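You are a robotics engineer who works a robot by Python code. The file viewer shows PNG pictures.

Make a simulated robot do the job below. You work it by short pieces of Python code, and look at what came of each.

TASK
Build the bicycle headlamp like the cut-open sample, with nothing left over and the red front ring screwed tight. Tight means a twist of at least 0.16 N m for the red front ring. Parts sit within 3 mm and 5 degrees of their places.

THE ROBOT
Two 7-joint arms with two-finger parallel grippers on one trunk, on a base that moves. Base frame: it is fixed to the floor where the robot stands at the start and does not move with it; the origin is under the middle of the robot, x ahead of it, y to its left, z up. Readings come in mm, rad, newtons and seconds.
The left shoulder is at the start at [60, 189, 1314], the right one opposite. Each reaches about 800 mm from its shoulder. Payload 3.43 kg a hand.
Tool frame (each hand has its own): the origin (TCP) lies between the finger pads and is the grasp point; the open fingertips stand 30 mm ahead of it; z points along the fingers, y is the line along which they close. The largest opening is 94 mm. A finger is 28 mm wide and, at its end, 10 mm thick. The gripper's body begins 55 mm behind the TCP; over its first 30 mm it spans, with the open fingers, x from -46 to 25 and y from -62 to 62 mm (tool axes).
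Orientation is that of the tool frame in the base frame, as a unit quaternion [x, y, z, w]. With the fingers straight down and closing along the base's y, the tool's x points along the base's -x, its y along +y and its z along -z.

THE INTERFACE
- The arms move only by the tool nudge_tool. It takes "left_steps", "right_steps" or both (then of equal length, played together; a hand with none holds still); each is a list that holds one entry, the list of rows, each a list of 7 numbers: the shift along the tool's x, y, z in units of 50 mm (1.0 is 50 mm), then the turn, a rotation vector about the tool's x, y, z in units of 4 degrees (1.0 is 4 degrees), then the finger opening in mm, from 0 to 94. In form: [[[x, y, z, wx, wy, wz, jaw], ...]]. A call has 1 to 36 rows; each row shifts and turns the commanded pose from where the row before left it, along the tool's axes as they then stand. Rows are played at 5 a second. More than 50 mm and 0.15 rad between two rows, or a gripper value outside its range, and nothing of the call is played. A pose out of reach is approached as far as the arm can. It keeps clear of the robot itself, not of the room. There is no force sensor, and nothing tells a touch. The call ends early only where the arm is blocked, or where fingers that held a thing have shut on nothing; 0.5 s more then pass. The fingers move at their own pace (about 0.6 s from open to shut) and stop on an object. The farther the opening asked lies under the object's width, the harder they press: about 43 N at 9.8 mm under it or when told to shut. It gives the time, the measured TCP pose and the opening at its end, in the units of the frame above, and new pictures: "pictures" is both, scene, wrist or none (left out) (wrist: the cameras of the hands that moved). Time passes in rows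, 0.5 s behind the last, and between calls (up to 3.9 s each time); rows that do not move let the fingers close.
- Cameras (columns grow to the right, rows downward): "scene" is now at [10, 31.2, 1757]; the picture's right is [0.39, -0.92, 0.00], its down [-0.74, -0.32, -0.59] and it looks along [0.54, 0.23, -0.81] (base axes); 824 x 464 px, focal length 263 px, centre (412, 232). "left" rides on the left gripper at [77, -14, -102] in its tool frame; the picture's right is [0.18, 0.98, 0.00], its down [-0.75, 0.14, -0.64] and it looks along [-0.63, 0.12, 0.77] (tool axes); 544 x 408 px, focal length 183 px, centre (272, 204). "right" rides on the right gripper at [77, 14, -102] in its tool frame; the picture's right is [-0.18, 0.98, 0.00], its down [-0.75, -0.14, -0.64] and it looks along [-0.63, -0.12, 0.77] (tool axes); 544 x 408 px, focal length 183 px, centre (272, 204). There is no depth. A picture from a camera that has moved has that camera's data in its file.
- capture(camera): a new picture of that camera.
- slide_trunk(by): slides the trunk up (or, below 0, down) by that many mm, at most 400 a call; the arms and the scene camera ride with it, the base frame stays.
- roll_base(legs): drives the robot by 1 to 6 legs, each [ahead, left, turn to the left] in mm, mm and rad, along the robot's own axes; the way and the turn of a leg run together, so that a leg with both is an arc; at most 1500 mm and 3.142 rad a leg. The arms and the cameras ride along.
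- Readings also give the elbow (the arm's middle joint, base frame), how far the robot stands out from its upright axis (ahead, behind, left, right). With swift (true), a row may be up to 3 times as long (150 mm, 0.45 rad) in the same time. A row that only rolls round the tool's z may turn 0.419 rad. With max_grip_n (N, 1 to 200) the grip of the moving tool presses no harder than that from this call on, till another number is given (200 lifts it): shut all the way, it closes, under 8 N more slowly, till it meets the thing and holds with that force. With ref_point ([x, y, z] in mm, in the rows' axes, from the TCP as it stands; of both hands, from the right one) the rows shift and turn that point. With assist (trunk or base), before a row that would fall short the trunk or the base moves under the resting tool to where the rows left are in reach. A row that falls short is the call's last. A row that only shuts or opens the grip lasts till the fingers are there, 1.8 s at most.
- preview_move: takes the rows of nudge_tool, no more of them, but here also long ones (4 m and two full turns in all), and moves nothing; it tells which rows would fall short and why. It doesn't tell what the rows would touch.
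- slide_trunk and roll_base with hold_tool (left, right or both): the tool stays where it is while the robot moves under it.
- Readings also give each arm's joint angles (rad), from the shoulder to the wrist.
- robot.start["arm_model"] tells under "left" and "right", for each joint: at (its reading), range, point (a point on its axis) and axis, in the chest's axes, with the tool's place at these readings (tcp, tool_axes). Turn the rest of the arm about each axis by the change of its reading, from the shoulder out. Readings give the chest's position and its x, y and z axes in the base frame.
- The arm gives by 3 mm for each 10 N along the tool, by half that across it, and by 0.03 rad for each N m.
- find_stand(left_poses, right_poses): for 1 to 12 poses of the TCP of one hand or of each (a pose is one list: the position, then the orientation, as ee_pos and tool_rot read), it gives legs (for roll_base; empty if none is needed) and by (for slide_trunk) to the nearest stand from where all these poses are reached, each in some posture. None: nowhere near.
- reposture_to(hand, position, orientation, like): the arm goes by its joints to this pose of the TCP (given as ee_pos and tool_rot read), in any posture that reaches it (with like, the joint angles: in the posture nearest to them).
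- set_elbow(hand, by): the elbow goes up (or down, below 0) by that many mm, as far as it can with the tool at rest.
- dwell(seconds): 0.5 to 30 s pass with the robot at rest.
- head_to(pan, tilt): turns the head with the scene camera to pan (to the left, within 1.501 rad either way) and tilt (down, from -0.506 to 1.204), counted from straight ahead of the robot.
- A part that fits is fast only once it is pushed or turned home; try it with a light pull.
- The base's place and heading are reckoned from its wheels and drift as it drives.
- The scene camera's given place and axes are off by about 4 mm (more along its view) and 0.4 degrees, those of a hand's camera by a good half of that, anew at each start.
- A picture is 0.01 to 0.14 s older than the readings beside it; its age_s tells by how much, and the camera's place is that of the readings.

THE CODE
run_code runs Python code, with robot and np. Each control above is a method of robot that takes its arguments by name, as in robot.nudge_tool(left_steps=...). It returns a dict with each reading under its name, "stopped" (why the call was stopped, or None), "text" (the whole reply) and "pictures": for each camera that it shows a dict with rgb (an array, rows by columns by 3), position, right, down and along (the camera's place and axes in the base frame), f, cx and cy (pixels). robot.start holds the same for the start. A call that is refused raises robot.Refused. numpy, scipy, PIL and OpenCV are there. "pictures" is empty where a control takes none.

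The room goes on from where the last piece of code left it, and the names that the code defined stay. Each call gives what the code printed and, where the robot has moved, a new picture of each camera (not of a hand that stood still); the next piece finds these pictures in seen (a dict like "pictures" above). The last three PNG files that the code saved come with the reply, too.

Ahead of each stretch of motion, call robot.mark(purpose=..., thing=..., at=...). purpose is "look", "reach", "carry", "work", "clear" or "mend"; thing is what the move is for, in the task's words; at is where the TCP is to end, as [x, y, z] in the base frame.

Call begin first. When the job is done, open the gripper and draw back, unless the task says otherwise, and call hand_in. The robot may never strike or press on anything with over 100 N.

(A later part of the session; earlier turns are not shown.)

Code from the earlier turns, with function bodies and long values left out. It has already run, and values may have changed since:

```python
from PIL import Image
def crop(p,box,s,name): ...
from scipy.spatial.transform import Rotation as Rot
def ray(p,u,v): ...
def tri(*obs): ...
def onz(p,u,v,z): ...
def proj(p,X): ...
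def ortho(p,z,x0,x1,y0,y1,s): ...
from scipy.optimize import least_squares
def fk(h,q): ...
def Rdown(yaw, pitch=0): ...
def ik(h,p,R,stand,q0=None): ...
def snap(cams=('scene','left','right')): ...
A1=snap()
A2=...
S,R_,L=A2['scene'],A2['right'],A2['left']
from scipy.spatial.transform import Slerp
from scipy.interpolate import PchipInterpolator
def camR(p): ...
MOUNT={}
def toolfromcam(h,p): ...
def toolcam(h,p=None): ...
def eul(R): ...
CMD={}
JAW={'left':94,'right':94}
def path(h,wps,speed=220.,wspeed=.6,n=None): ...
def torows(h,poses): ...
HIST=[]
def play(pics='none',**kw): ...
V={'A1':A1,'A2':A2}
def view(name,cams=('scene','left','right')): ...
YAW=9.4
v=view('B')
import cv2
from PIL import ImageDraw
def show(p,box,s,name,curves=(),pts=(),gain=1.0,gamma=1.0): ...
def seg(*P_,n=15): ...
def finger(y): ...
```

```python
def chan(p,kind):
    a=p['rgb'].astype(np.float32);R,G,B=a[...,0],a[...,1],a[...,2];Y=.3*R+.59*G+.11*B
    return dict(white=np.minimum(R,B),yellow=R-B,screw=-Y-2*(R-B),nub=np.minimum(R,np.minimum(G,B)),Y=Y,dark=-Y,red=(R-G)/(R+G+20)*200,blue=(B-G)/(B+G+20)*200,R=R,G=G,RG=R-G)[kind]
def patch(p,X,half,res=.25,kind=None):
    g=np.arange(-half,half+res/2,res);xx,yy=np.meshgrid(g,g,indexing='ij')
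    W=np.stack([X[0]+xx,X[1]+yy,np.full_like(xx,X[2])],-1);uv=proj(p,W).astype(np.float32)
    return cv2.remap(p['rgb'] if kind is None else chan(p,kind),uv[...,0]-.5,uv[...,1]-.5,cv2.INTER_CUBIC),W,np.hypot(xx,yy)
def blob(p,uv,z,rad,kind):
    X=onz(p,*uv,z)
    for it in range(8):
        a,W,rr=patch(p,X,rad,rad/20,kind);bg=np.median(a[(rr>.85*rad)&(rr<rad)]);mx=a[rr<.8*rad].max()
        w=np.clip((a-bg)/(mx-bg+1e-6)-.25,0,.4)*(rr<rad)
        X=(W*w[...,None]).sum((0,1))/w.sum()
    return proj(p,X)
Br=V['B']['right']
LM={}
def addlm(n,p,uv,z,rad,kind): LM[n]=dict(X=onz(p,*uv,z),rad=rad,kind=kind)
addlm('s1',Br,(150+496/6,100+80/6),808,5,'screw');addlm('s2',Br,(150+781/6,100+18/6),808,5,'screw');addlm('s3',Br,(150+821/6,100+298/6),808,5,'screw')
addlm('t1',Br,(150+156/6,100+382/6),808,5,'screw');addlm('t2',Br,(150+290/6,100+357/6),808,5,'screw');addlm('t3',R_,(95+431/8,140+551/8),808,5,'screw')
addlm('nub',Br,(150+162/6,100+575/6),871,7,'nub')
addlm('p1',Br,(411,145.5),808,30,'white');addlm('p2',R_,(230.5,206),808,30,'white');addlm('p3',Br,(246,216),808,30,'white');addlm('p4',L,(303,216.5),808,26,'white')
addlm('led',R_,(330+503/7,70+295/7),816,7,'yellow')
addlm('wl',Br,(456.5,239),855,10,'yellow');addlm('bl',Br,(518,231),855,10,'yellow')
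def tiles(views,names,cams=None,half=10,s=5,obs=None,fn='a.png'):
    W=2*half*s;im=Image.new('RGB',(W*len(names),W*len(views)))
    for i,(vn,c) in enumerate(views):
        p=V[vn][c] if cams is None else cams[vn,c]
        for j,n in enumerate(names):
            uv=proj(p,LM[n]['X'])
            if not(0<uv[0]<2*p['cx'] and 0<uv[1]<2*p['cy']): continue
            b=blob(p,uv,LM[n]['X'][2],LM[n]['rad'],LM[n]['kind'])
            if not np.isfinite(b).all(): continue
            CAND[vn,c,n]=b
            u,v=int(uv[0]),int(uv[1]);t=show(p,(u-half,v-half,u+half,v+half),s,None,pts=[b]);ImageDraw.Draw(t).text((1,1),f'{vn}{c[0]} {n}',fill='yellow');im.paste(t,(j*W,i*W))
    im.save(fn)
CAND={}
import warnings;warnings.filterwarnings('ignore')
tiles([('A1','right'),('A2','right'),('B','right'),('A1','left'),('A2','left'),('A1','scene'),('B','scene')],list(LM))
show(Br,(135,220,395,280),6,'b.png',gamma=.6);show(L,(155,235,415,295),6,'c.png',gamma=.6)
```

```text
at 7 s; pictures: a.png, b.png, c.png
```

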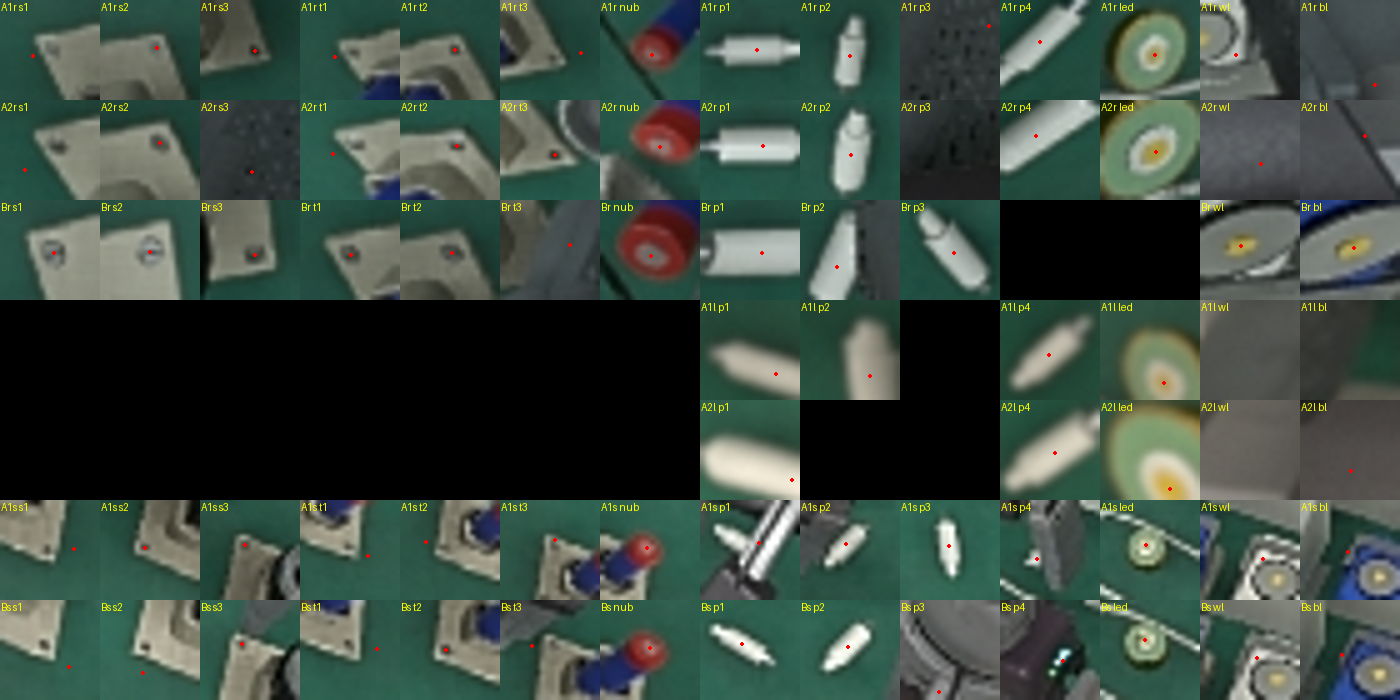

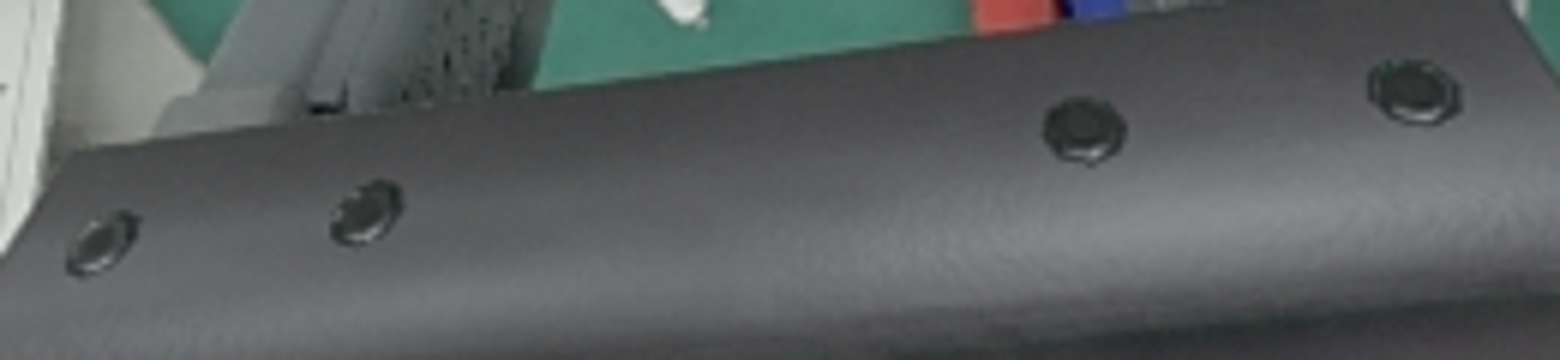

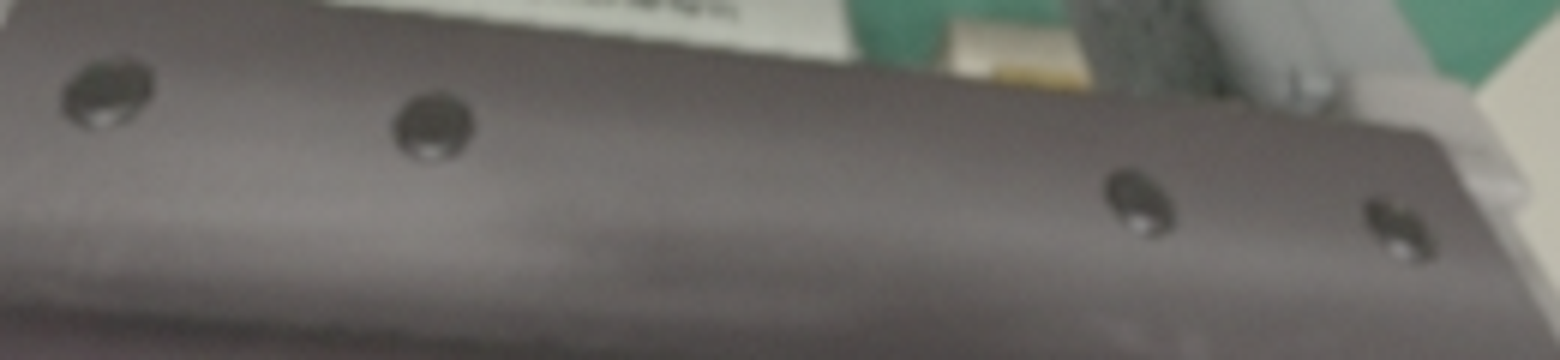

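```python
def blob(p,uv,z,rad,kind):
    X=onz(p,*uv,z)
    for it in range(8):
        a,W,rr=patch(p,X,rad,rad/20,kind);ok=rr<rad
        if kind=='screw':
            g=patch(p,X,rad,rad/20,'RG')[0];ok&=cv2.erode((g>-12).astype(np.uint8),np.ones((5,5)))>0
        if not (ok&(rr>.85*rad)).any() or not (ok&(rr<.8*rad)).any(): return np.array([np.nan]*2)
        bg=np.median(a[(rr>.85*rad)&ok]);mx=a[(rr<.8*rad)&ok].max()
        w=np.clip((a-bg)/(mx-bg+1e-6)-.25,0,.4)*ok
        if w.sum()==0: return np.array([np.nan]*2)
        X=(W*w[...,None]).sum((0,1))/w.sum()
    return proj(p,X)
OBS={}
def accept(vn,c,names):
    for n in names.split(): OBS[vn,c,n]=CAND[vn,c,n]
accept('A1','right','s2 s3 t2 nub p1 p2 p4 led');accept('A2','right','s2 t2 t3 nub p1 p2 p4 led');accept('B','right','s1 s2 s3 t1 t2 nub p1 p3 wl bl')
accept('A1','left','p1 p2 p4 led');accept('A2','left','p1 p4 led');accept('A1','scene','nub p3 led s2 s3');accept('B','scene','nub p1 p2 led s3 t2')
OBS['A2','left','wl']=np.array([10+418/5,40+1091/5]);OBS['A1','right','wl']=np.array([130+1183/6,110+592/6]);OBS['A1','left','wl']=np.array([477/3.3,30+558/3.3])
OBS['A1','scene','wl']=np.array([380+437/7,215+271/7]);OBS['A1','scene','bl']=np.array([380+285/7,215+218/7])
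FO=[('right',(1,-35),(338,238)),('right',(-1,-35),(424,452)),('right',(1,35),(1058,115)),('right',(1,-46.9),(224,256)),('right',(-1,-46.9),(323,470)),('right',(1,46.9),(1187,92)),('right',(-1,46.9),(1184,338)),
    ('left',(1,-47),(278,145)),('left',(-1,-47),(283,385)),('left',(1,47),(1233,311)),('left',(-1,47),(1138,515))]
FO=[(h,np.array([14*a,y,30.]),np.array(uv)/8+[180,135]) for h,(a,y),uv in FO]
SO={'right':np.array([(102,243),(366,212),(1085,130),(1415,92)])/6+[135,220],'left':np.array([(108,94),(433,126),(1140,203),(1399,230)])/6+[155,235]}
CI={'left':0,'right':1,'scene':2}
def corr(p,d):
    R=camR(p);R2=R@Rot.from_rotvec(d[3:]/1000).as_matrix()
    q=dict(p);q.update(position=p['position']+R@d[:3],right=R2[:,0],down=R2[:,1],along=R2[:,2]);return q
DM=np.zeros((3,6));DV={};SC=np.array([18,-50,25,42.])
def ba(verbose=True):
    global DM,SC
    views=sorted({k[:2] for k in OBS});names=sorted({k[2] for k in OBS})
    x0=np.r_[DM.ravel(),SC,np.concatenate([DV.get(v,np.zeros(6)) for v in views]),np.concatenate([LM[n]['X'] for n in names])]
    idx={v:[names.index(k[2]) for k in OBS if k[:2]==v] for v in views};ob={v:np.array([OBS[k] for k in OBS if k[:2]==v]) for v in views}
    X0=np.array([LM[n]['X'] for n in names]);sg=np.array([.5 if LM[n]['kind']=='white' else .2 for n in names])
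    def un(x): return x[:18].reshape(3,6),x[18:22],x[22:22+6*len(views)].reshape(-1,6),x[22+6*len(views):].reshape(-1,3)
    def f(x,rep=False):
        dm,sc,dv,X=un(x);o=[(dm/np.array([[2.3]*3+[4]*3]*2+[[4,4,8,7,7,7]])).ravel(),(dv/[.55,.55,.55,.8,.8,.8]).ravel(),(X-X0).ravel()/300]
        for v,d in zip(views,dv):
            e=proj(corr(V[v[0]][v[1]],d+dm[CI[v[1]]]),X[idx[v]])-ob[v];o.append((e/sg[idx[v],None]).ravel())
            if rep: print(v,d,{names[i]:round(float(np.linalg.norm(a)),1) for i,a in zip(idx[v],e)})
        tc={h:corr(toolcam(h),dm[CI[h]]) for h in SO}
        e=np.array([proj(tc[h],Xf)-uv for h,Xf,uv in FO]);o.append(e.ravel()/.5)
        if rep: print('finger',e.ravel())
        for h in SO:
            e=proj(tc[h],[[sc[0],y,sc[1]] for y in (-sc[3],-sc[2],sc[2],sc[3])])-SO[h];o.append(e.ravel()/.3)
            if rep: print('screws',e.ravel())
        return np.concatenate(o)
    s=least_squares(f,x0,loss='soft_l1',f_scale=2);f(s.x,verbose)
    DM,SC,dv,X=un(s.x);sd=un(np.sqrt(np.diag(np.linalg.inv(s.jac.T@s.jac))))
    for v,d in zip(views,dv): DV[v]=d
    for n,a,b in zip(names,X,sd[3]):
        LM[n]['X']=a
        if verbose: print(n,a,b)
    print('mount',DM,SC)
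    if verbose: print(sd[0])
def C(vn,c): return corr(V[vn][c],DM[CI[c]]+DV.get((vn,c),0))
def TC(vn,h): return corr(toolcam(h,V[vn][h]),DM[CI[h]])
def tool(vn,h): return toolfromcam(h,corr(V[vn][h],DV.get((vn,h),np.zeros(6))))
ba()
def tl(views,names=None,fn='a.png'): tiles(views,names.split() if names else list(LM),{v:C(*v) for v in views},fn=fn)
tl([('A1','right'),('A2','right'),('B','right'),('A1','left'),('A2','left'),('A1','scene'),('B','scene')])
```

```text
('A1', 'left') [ 0.05 -0.41 -0.27  0.5   0.14 -0.06] {'p1': 0.1, 'p2': 0.1, 'p4': 0.2, 'led': 0.1, 'wl': 0.1}
('A1', 'right') [-0.17  0.04 -0.06  0.03  0.12 -0.04] {'s2': 0.2, 's3': 0.1, 't2': 0.1, 'nub': 0.1, 'p1': 0.1, 'p2': 0.0, 'p4': 0.3, 'led': 0.0, 'wl': 0.1}
('A1', 'scene') [-0.08 -0.04  0.13  0.11 -0.22 -0.1 ] {'nub': 0.2, 'p3': 0.1, 'led': 0.0, 's2': 0.3, 's3': 0.2, 'wl': 0.2, 'bl': 0.1}
('A2', 'left') [ 0.18 -0.01  0.43 -0.08  0.08  0.21] {'p1': 0.2, 'p4': 0.2, 'led': 0.1, 'wl': 0.0}
('A2', 'right') [-0.04  0.64  0.08 -0.41 -0.36  0.05] {'s2': 0.1, 't2': 0.1, 't3': 0.0, 'nub': 0.1, 'p1': 0.2, 'p2': 0.0, 'p4': 0.2, 'led': 0.0}
('B', 'right') [ 0.1  -0.13 -0.15  0.04  0.19  0.24] {'s1': 0.0, 's2': 0.1, 's3': 0.1, 't1': 0.0, 't2': 0.1, 'nub': 0.0, 'p1': 0.1, 'p3': 0.1, 'wl': 0.1, 'bl': 0.0}
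('B', 'scene') [ 0.1   0.07 -0.1  -0.15  0.24  0.03] {'nub': 0.1, 'p1': 0.3, 'p2': 0.3, 'led': 0.0, 's3': 0.1, 't2': 0.1}
finger [ 0.14 -0.7   0.57  0.72 -0.36 -0.91  0.16 -0.47  0.42  0.44 -0.2  -0.87
 -0.25  0.44  0.12  0.   -0.12  1.04  0.04 -0.31 -0.51  0.91]
screws [ 0.01  0.06  0.06  0.14  0.02 -0.02 -0.1  -0.02]
screws [-0.02 -0.17 -0.05  0.23  0.   -0.14  0.09 -0.06]
bl [720.05 539.12 876.47] [1.25 1.32 1.32]
led [482.97 487.29 815.46] [0.61 0.48 0.89]
nub [648.15  27.22 865.58] [1.08 1.12 1.32]
p1 [608.92 365.85 805.25] [0.87 0.6  1.11]
p2 [654.51 221.29 804.42] [1.53 1.14 1.99]
p3 [744.52 104.66 807.59] [5.64 1.75 6.59]
p4 [600.42 758.   804.23] [1.36 1.54 1.91]
s1 [559.11 108.63 808.  ] [ 67.48  56.09 286.88]
s2 [549.99 170.2  800.  ] [0.72 0.61 1.3 ]
s3 [612.37 181.07 802.5 ] [1.03 0.63 1.84]
t1 [629.11   9.3  807.45] [120.16 137.68 237.92]
t2 [625.96  43.06 800.94] [1.11 1.15 1.71]
t3 [656.32  55.71 807.95] [161.5  171.07 186.17]
wl [734.92 449.26 877.23] [0.99 0.57 1.03]
mount [[-1.71 -4.02  1.37  1.16  2.05 -0.17]
 [ 1.98  0.96  2.43 -1.27  2.78 -0.42]
 [ 0.88  1.57  6.98 -2.62  2.1  -5.77]] [ 23.91 -62.33  21.27  38.7 ]
[[0.3  0.39 0.42 2.53 1.98 1.29]
 [0.3  0.37 0.42 2.26 1.83 1.19]
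 [3.19 2.98 2.15 3.37 3.38 1.96]]
at 7 s; pictures: a.png
```

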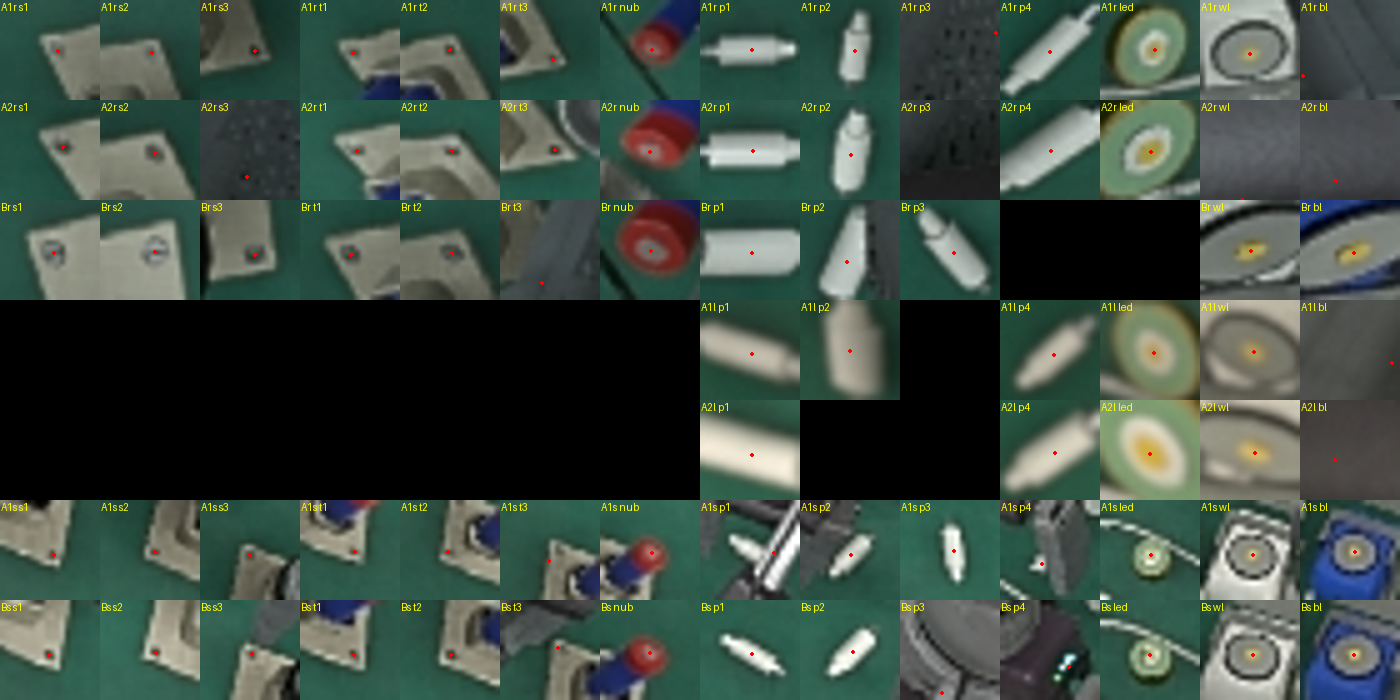

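```python
accept('A1','right','s1 s2 s3 t1 t2 t3 nub p1 p2 p4 led wl');accept('A2','right','s1 s2 t1 t2 t3 nub p1 p2 p4 led');accept('B','right','s1 s2 s3 t1 t2 nub p1 p3 wl bl')
accept('A1','left','p1 p2 p4 led wl');accept('A2','left','p1 p4 led wl');accept('A1','scene','s1 s2 s3 t1 t2 nub p3 led wl bl');accept('B','scene','s1 s2 s3 t1 t2 nub p1 p2 led wl bl')
ba(False)
for n in LM: print(n,LM[n]['X'])
def circ(x,y,z,r,n=40):
    a=np.linspace(0,2*np.pi,n,endpoint=False);return np.stack([x+r*np.cos(a),y+r*np.sin(a),np.full(n,z)],-1)
from scipy.ndimage import map_coordinates,gaussian_filter1d
def edges(p,c,kind,sign,arcs=((-180,180),),w=2.,step=6):
    """edge points near circle c=(x,y,z,r); arcs in deg from the direction pointing at the camera; sign of outward gradient"""
    x,y,z,r=c;a0=np.arctan2(p['position'][1]-y,p['position'][0]-x);im=chan(p,kind);out=[]
    for a in a0+np.radians(np.concatenate([np.arange(lo,hi,step) for lo,hi in arcs])):
        f=lambda a,r=r:proj(p,[x+r*np.cos(a),y+r*np.sin(a),z])
        u=f(a);t=f(a+.01)-f(a-.01);nn=np.array([t[1],-t[0]]);nn/=np.linalg.norm(nn)
        if nn@(f(a,r+.1)-u)<0: nn=-nn
        s=np.arange(-w-1,w+1.01,.1);q=u+s[:,None]*nn
        g=sign*gaussian_filter1d(cv2.remap(im,(q[:,0]-.5).astype(np.float32)[None],(q[:,1]-.5).astype(np.float32)[None],cv2.INTER_CUBIC)[0],4,order=1)[10:-10]
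        k=g.argmax()
        if 0<k<len(g)-1: out.append(q[10+k])
    return np.array(out).reshape(-1,2)
def backz(p,uv,z):
    d=np.array(p['along'])+np.outer((uv[:,0]-p['cx'])/p['f'],p['right'])+np.outer((uv[:,1]-p['cy'])/p['f'],p['down'])
    t=(z-p['position'][2])/d[:,2];return p['position']+d*t[:,None],t
def fitc(specs,c,fix=(),it=3,pr=True,w=2.):
    c=np.array(c,float);free=[i for i in range(4) if 'xyzr'[i] not in fix]
    for k in range(it):
        E=[edges(p,c,kind,sign,arcs,w=w if k==0 else 1.2) for p,kind,sign,arcs in specs]
        def f(x):
            cc=c.copy();cc[free]=x;o=[]
            for s,e in zip(specs,E):
                X,t=backz(s[0],e,cc[2]);o.append((np.hypot(*(X[:,:2]-cc[:2]).T)-cc[3])*s[0]['f']/t)
            return np.concatenate(o)
        s=least_squares(f,c[free],loss='soft_l1',f_scale=.25);c[free]=s.x
    if pr: print(c,'rms px',round(float(np.sqrt(np.mean(s.fun**2))),2),len(s.fun))
    return c,E
FULL=((-180,180),);FAR=((100,260),);NEAR=((-70,70),)
def mosaic(ims,fn,nc=3):
    w=max(i.width for i in ims);h=max(i.height for i in ims);m=Image.new('RGB',(w*min(nc,len(ims)),h*((len(ims)+nc-1)//nc)))
    for k,i in enumerate(ims): m.paste(i,(k%nc*w,k//nc*h))
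    m.save(fn)
def around(p,X,half,size=500,**kw):
    u,v=proj(p,X).astype(int);return show(p,(u-half,v-half,u+half,v+half),size/2/half,None,**kw)
x,_=tri((C('A1','scene'),380+856/7,215+818/7),(C('A1','right'),130+390/6,110+289/6),(C('A2','right'),95+527/8,140+510/8),(C('B','right'),150+657/6,100+335/6));print(x)
vs=[C('B','right'),C('A1','right'),C('A2','right')]
BODY,E=fitc([(vs[0],'white',-1,((105,255),)),(vs[1],'white',-1,((105,255),)),(vs[2],'white',-1,((120,200),))],[*x,17.5])
mosaic([around(p,BODY[:3],h,curves=[circ(*BODY)],pts=[e]) for p,e,h in zip(vs,E,(25,15,22))],'a.png')
vs=[C('A1','right'),C('A2','right'),C('A1','left'),C('A2','left')]
x,_=tri((vs[1],330+508/7,70+815/7),(vs[3],144,184))
RING,E=fitc([(p,'RG',-1,FAR) for p in vs],[*x,21])
RINGB,E2=fitc([(p,'RG',-1,NEAR) for p in vs],[*RING[:2],799,RING[3]],fix='xyr')
mosaic([around(p,RING[:3]-[0,0,20],h,400,curves=[circ(*RING),circ(*RINGB)],pts=[e,e2]) for p,e,e2,h in zip(vs,E,E2,(20,28,20,32))],'b.png',4)
LED,E=fitc([(p,'R',-1,FULL) for p in vs],[*LM['led']['X'][:2],812,15])
mosaic([around(p,LED[:3],h,400,curves=[circ(*LED),circ(*LED[:2],799,LED[3])],pts=[e]) for p,e,h in zip(vs,E,(14,20,14,24))],'c.png',4)
```

```text
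mount [[-1.62 -3.96  1.36  1.57  1.52  0.31]
 [ 1.86  0.98  2.41 -1.13  3.72 -0.64]
 [ 0.08  1.27  5.98 -2.49  2.4  -5.73]] [ 24.04 -62.44  21.21  38.6 ]
s1 [561.1  107.21 800.42]
s2 [550.13 170.24 799.81]
s3 [612.61 181.23 802.04]
t1 [633.09   5.25 800.13]
t2 [625.73  43.8  801.6 ]
t3 [665.16  47.48 798.4 ]
nub [648.45  27.23 865.31]
p1 [608.64 365.89 805.48]
p2 [653.89 221.78 805.11]
p3 [744.63 104.83 807.57]
p4 [599.54 757.3  805.34]
led [482.66 487.45 815.88]
wl [735.05 449.5  877.35]
bl [719.35 538.29 877.16]
[582.79 146.11 881.49]
[586.72 144.08 876.99  18.2 ] rms px 0.2 64
[586.24 516.98 844.63  21.5 ] rms px 0.26 108
[586.24 516.98 796.14  21.5 ] rms px 0.26 96
[482.45 487.25 811.29  13.86] rms px 0.36 209
at 7 s; pictures: a.png, b.png, c.png
```

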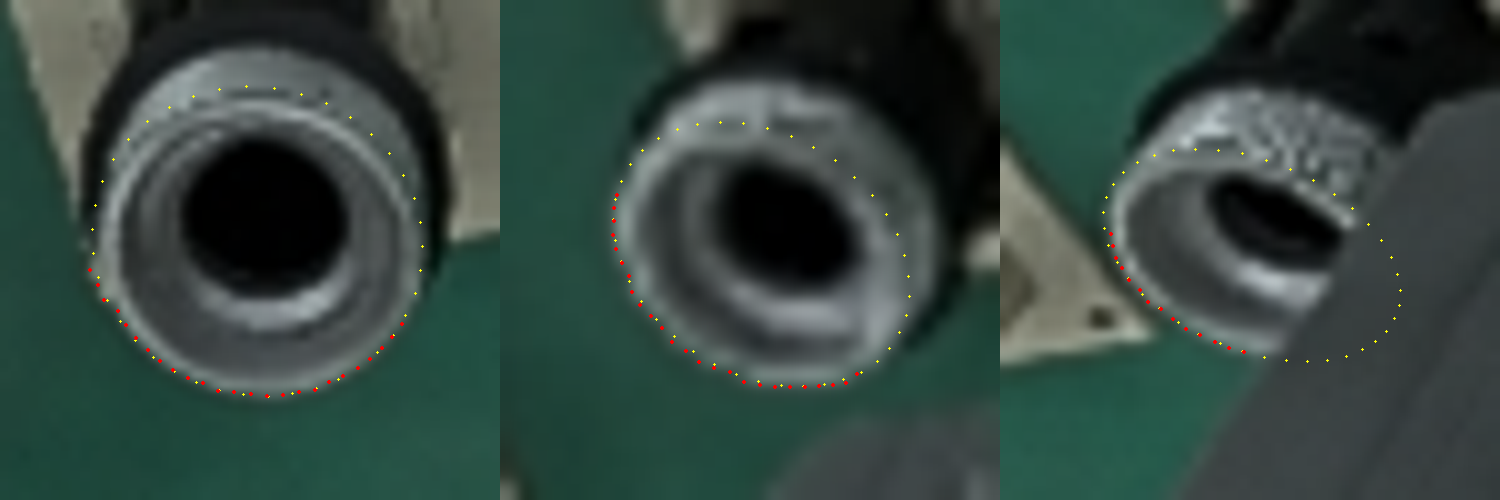

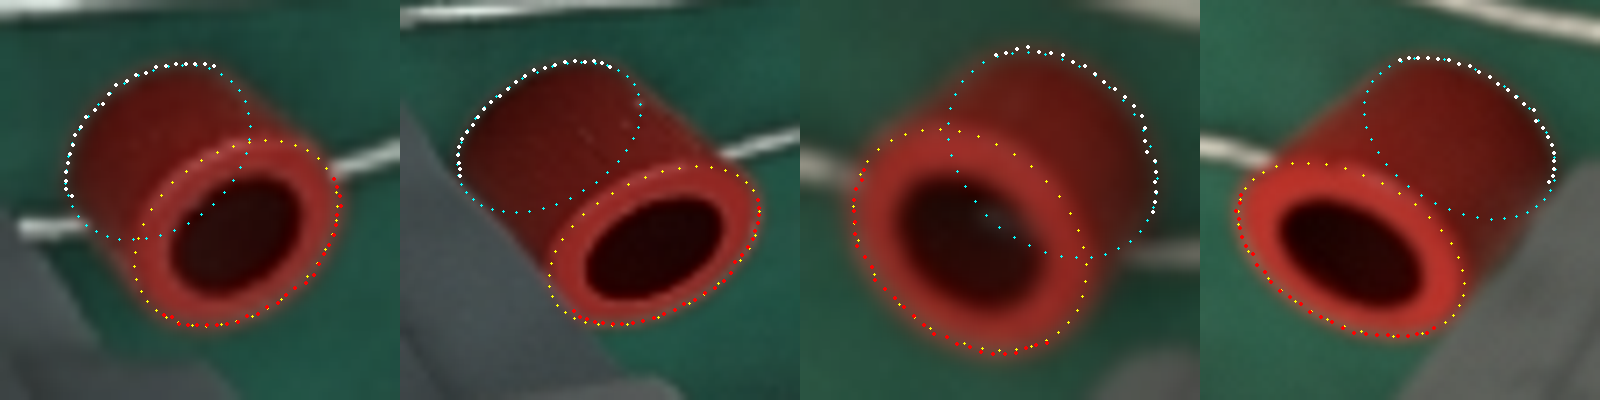

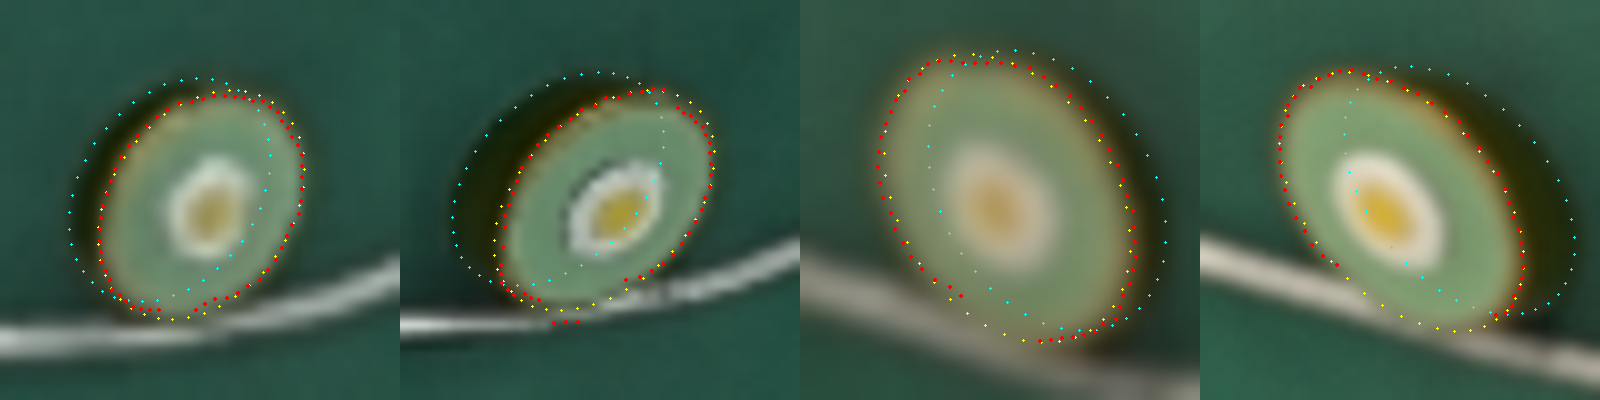

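```python
vs=[C('B','right'),C('A1','right'),C('A2','right')]
bore,E=fitc([(vs[0],'Y',1,((50,310),)),(vs[1],'Y',1,((80,280),)),(vs[2],'Y',1,((110,230),))],[*BODY[:2],866,9.7])
rin,E2=fitc([(vs[0],'Y',1,FULL),(vs[1],'Y',1,((80,280),)),(vs[2],'Y',1,((130,350),))],[*BODY[:2],878,15.5],w=1.2)
mosaic([around(p,BODY[:3],h,curves=[circ(*bore),circ(*rin)],pts=[e,e2]) for p,e,e2,h in zip(vs,E,E2,(25,15,22))],'a.png')
CELL,E=fitc([(p,'RG',-1,FAR) for p in vs],[*LM['nub']['X'][:2],864,9])
mosaic([around(p,CELL[:3]-[0,0,25],h,curves=[circ(*CELL),circ(*CELL[:2],815,CELL[3]),circ(*CELL[:2],852,CELL[3])],pts=[e]) for p,e,h in zip(vs,E,(25,17,22))],'b.png')
for vn in ('A2','B'):
    for h in ('left','right'):
        p,R=tool(vn,h);print(vn,h,p,eul(R))
vs=[C('A1','right'),C('A1','left'),C('A2','left'),C('B','scene')]
x,e=tri((vs[2],10+305/5,40+940/5),(vs[0],130+980/6,110+550/6));print(x,e)
REFL,E=fitc([(vs[0],'white',-1,FULL),(vs[2],'white',-1,((-90,90),)),(vs[3],'white',-1,FULL)],[*x,15],w=1.2)
mosaic([around(p,REFL[:3],14,400,curves=[circ(*REFL),circ(*REFL[:2],798,REFL[3])],gain=1.4) for p in vs],'c.png',4)
```

```text
[587.31 144.34 868.59   9.48] rms px 0.19 98
[587.13 144.31 876.59  15.56] rms px 0.47 118
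[648.89  26.83 864.89   8.29] rms px 0.24 81
A2 left [479.7  656.38 945.24] [ 9.3   0.19 -0.17]
A2 right [490.55 307.86 985.77] [ 9.27  0.07 -0.12]
B left [480.92 655.74 946.37] [ 9.41  0.08 -0.08]
B right [574.01 156.16 965.21] [9.34 0.2  0.31]
[759.59 368.27 816.29] [0.5, 0.5]
[762.16 368.09 814.68  18.42] rms px 0.23 144
at 7 s; pictures: a.png, b.png, c.png
```

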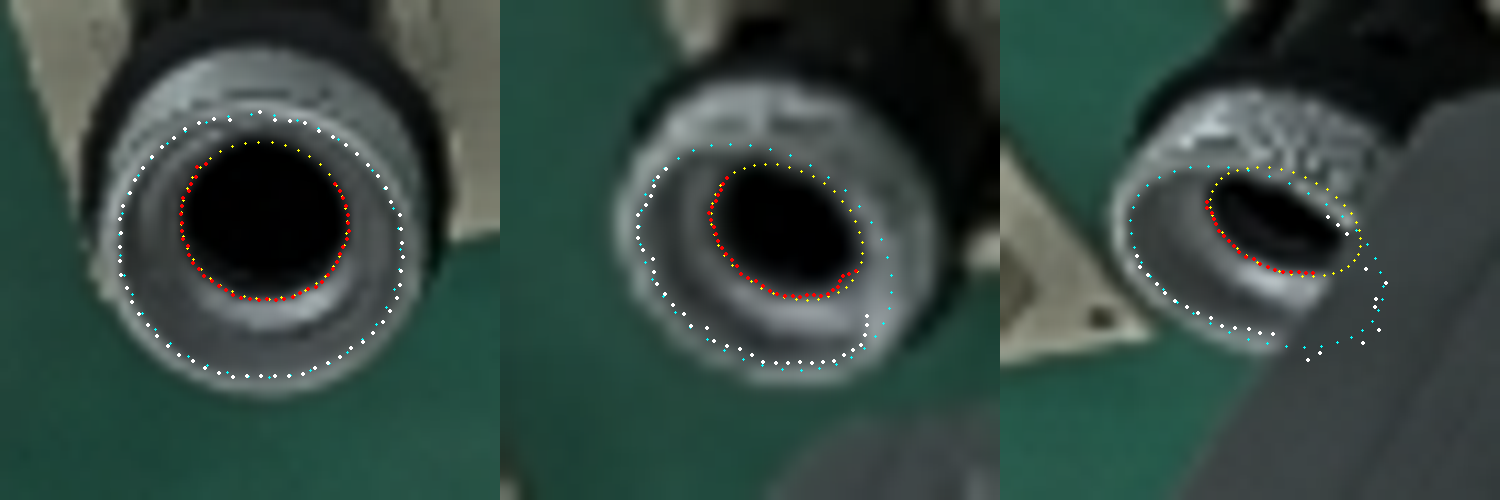

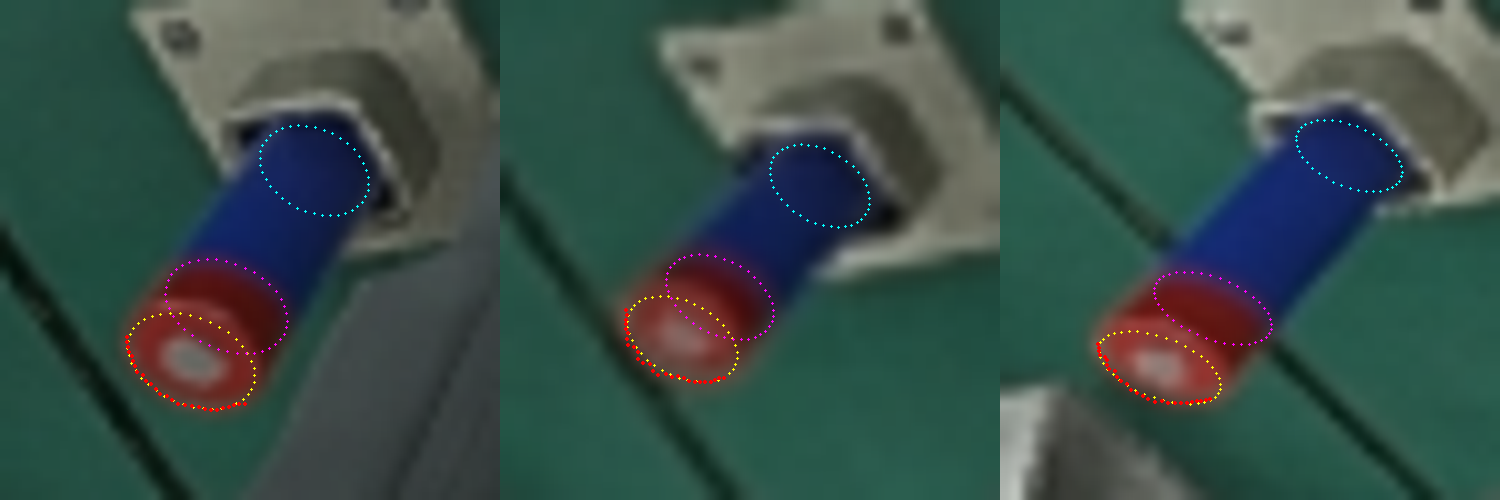

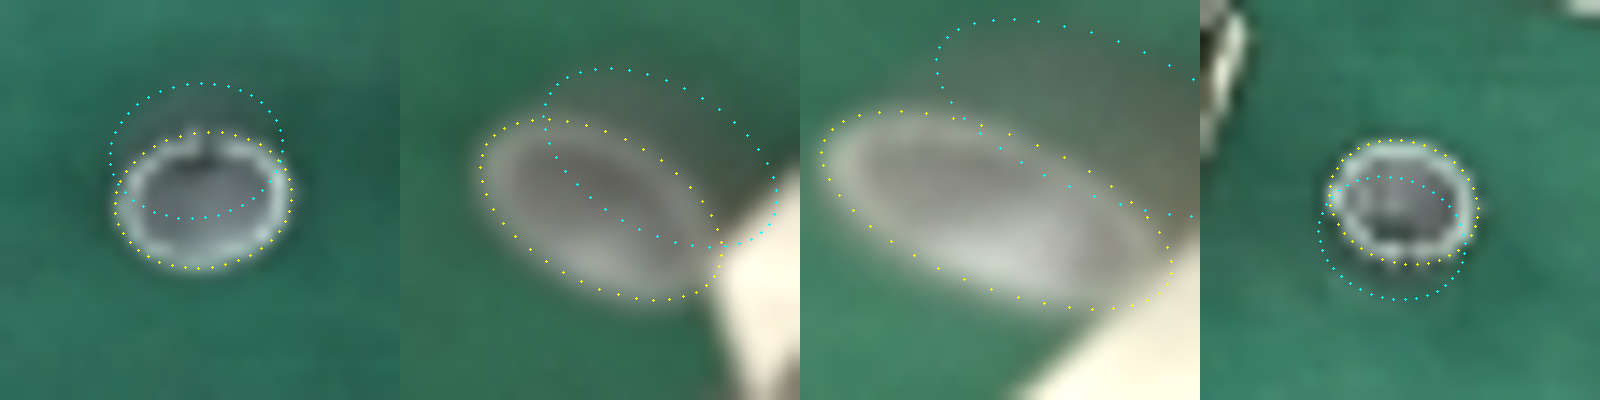

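```python
robot.mark(purpose="reach",thing="cell of the bicycle headlamp",at=[648.7,26.8,881])
play(right=path('right',[([638,45,935],None,44),([648,27.3,905],None,38)]))
v=view('C',('right',))
tl([('C','right')],'s1 s2 s3 t1 t2 t3 nub p1 p2 p3 wl')
p=C('C','right');around(p,CELL[:3],50,1000,curves=[circ(*CELL),circ(*CELL[:2],815,CELL[3])]).save('b.png')
```

```text
right cmd [648.   27.3 905. ] [9.4 0.  0. ] | read [647.4, 26.2, 905.8] [ 9.4  -0.01  0.11] jaw 38.0 q [0.255, 0.539, 0.442, 1.862, 0.009, 0.297, -0.267]
time_s: 8.2 | head pan, tilt: [0.403, 0.937]
  right cam-derived minus cmd [ 0.4   0.04 -0.75] [0.16 0.11 0.14]
at 8 s; pictures: scene, right, a.png, b.png
```

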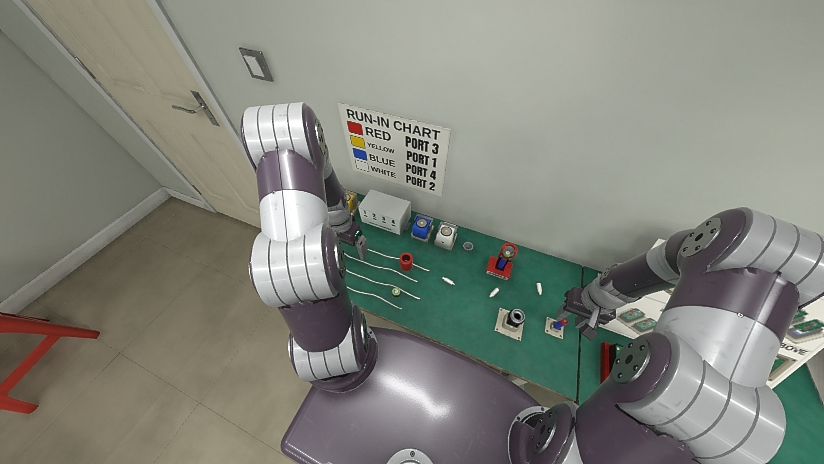

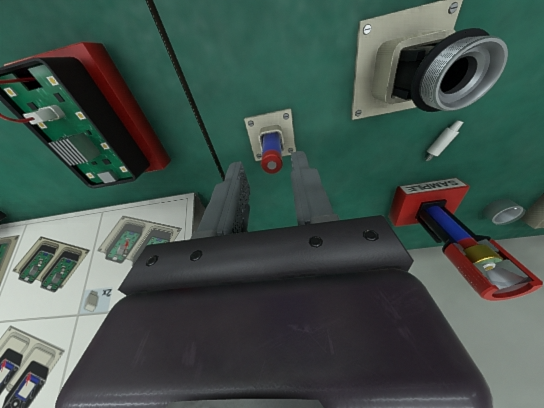

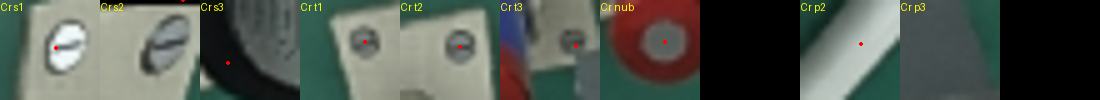

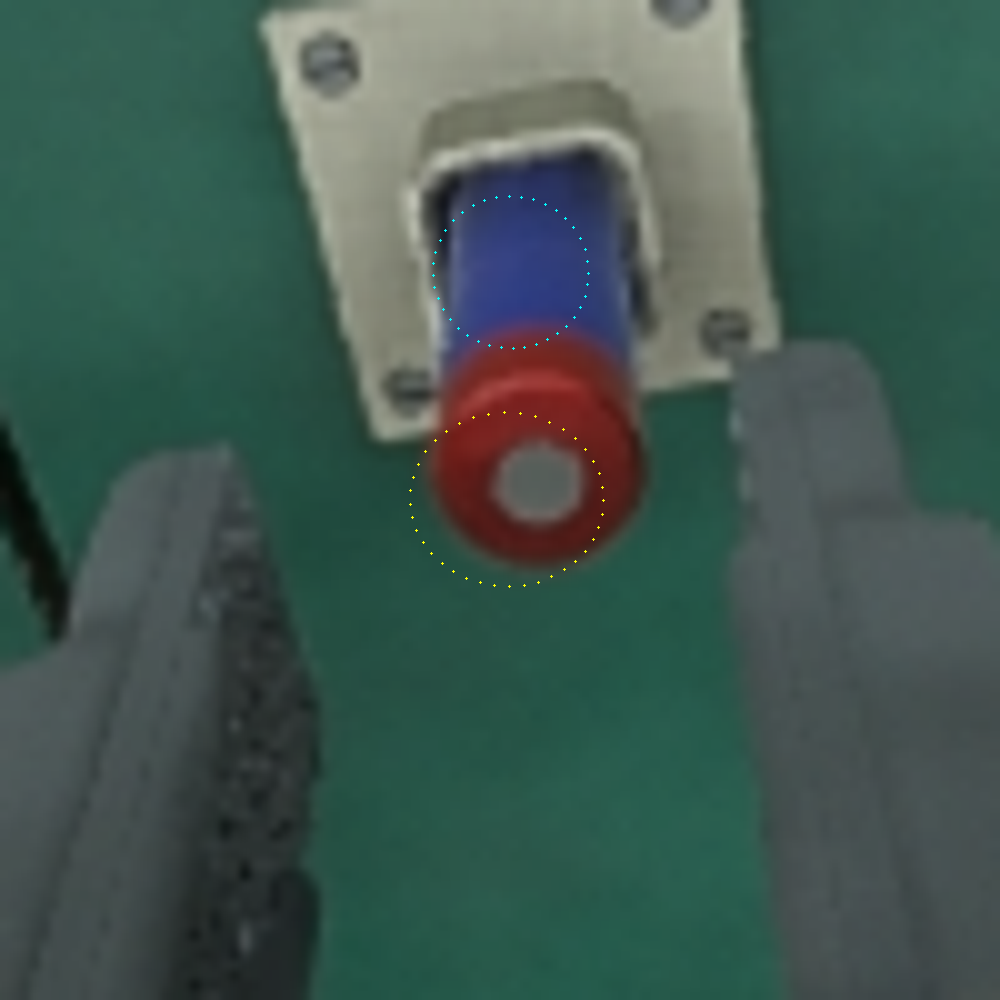

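```python
p=V['C']['right']
show(p,(384,170,544,310),8,'a.png',gain=1.3)
show(p,(344,0,524,130),8,'b.png',gain=1.3)
print(p['age_s'],V['B']['right']['age_s'])
p2=seen['right'];print(p2['position'],p['position'],np.abs(p2['rgb'].astype(float)-p['rgb']).mean())
print(blob(p2,(271.8,164),865,7,'nub'),blob(p,(271.8,164),865,7,'nub'))
print(HIST[-1][1]['text'])
```

```text
0.045 0.03
[ 570.3   28.3 1006.4] [ 570.3   28.3 1006.4] 4.123314950980392
[271.93 165.34] [271.93 165.33]
time_s: 8.2
left_ee_pos: [480.3, 654.3, 944.7]
left_tool_rot: [-0.081, 0.997, -0.001, -0.001]
left_gripper_width: 94.0
left_joint angles: [0.599, 0.349, 0.513, 1.913, 0.002, 0.368, -0.599]
left_elbow: [384.8, 565.9, 1390.8]
right_ee_pos: [647.4, 26.2, 905.8]
right_tool_rot: [-0.082, 0.997, 0.001, 0.0]
right_gripper_width: 38.0
right_joint angles: [0.255, 0.539, 0.442, 1.862, 0.009, 0.297, -0.267]
right_elbow: [534.8, 34.9, 1359.3]
right joints allow a turn about the tool's z of: [3.142, -2.618]
trunk travel left (down, up): [-736.0, 254.0]
robot x, y, heading: [210.1, 231.9, 0.165]
stands out: [443.0, 262.0, 435.0, 323.0]
chest position: [215.2, 234.6, 1165.7]
chest axes: [[0.9867, 0.1623, -0.0013], [-0.1623, 0.9867, -0.0005], [0.0012, 0.0007, 1.0]]
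head pan, tilt: [0.403, 0.937]
at 8 s; pictures: a.png, b.png
```

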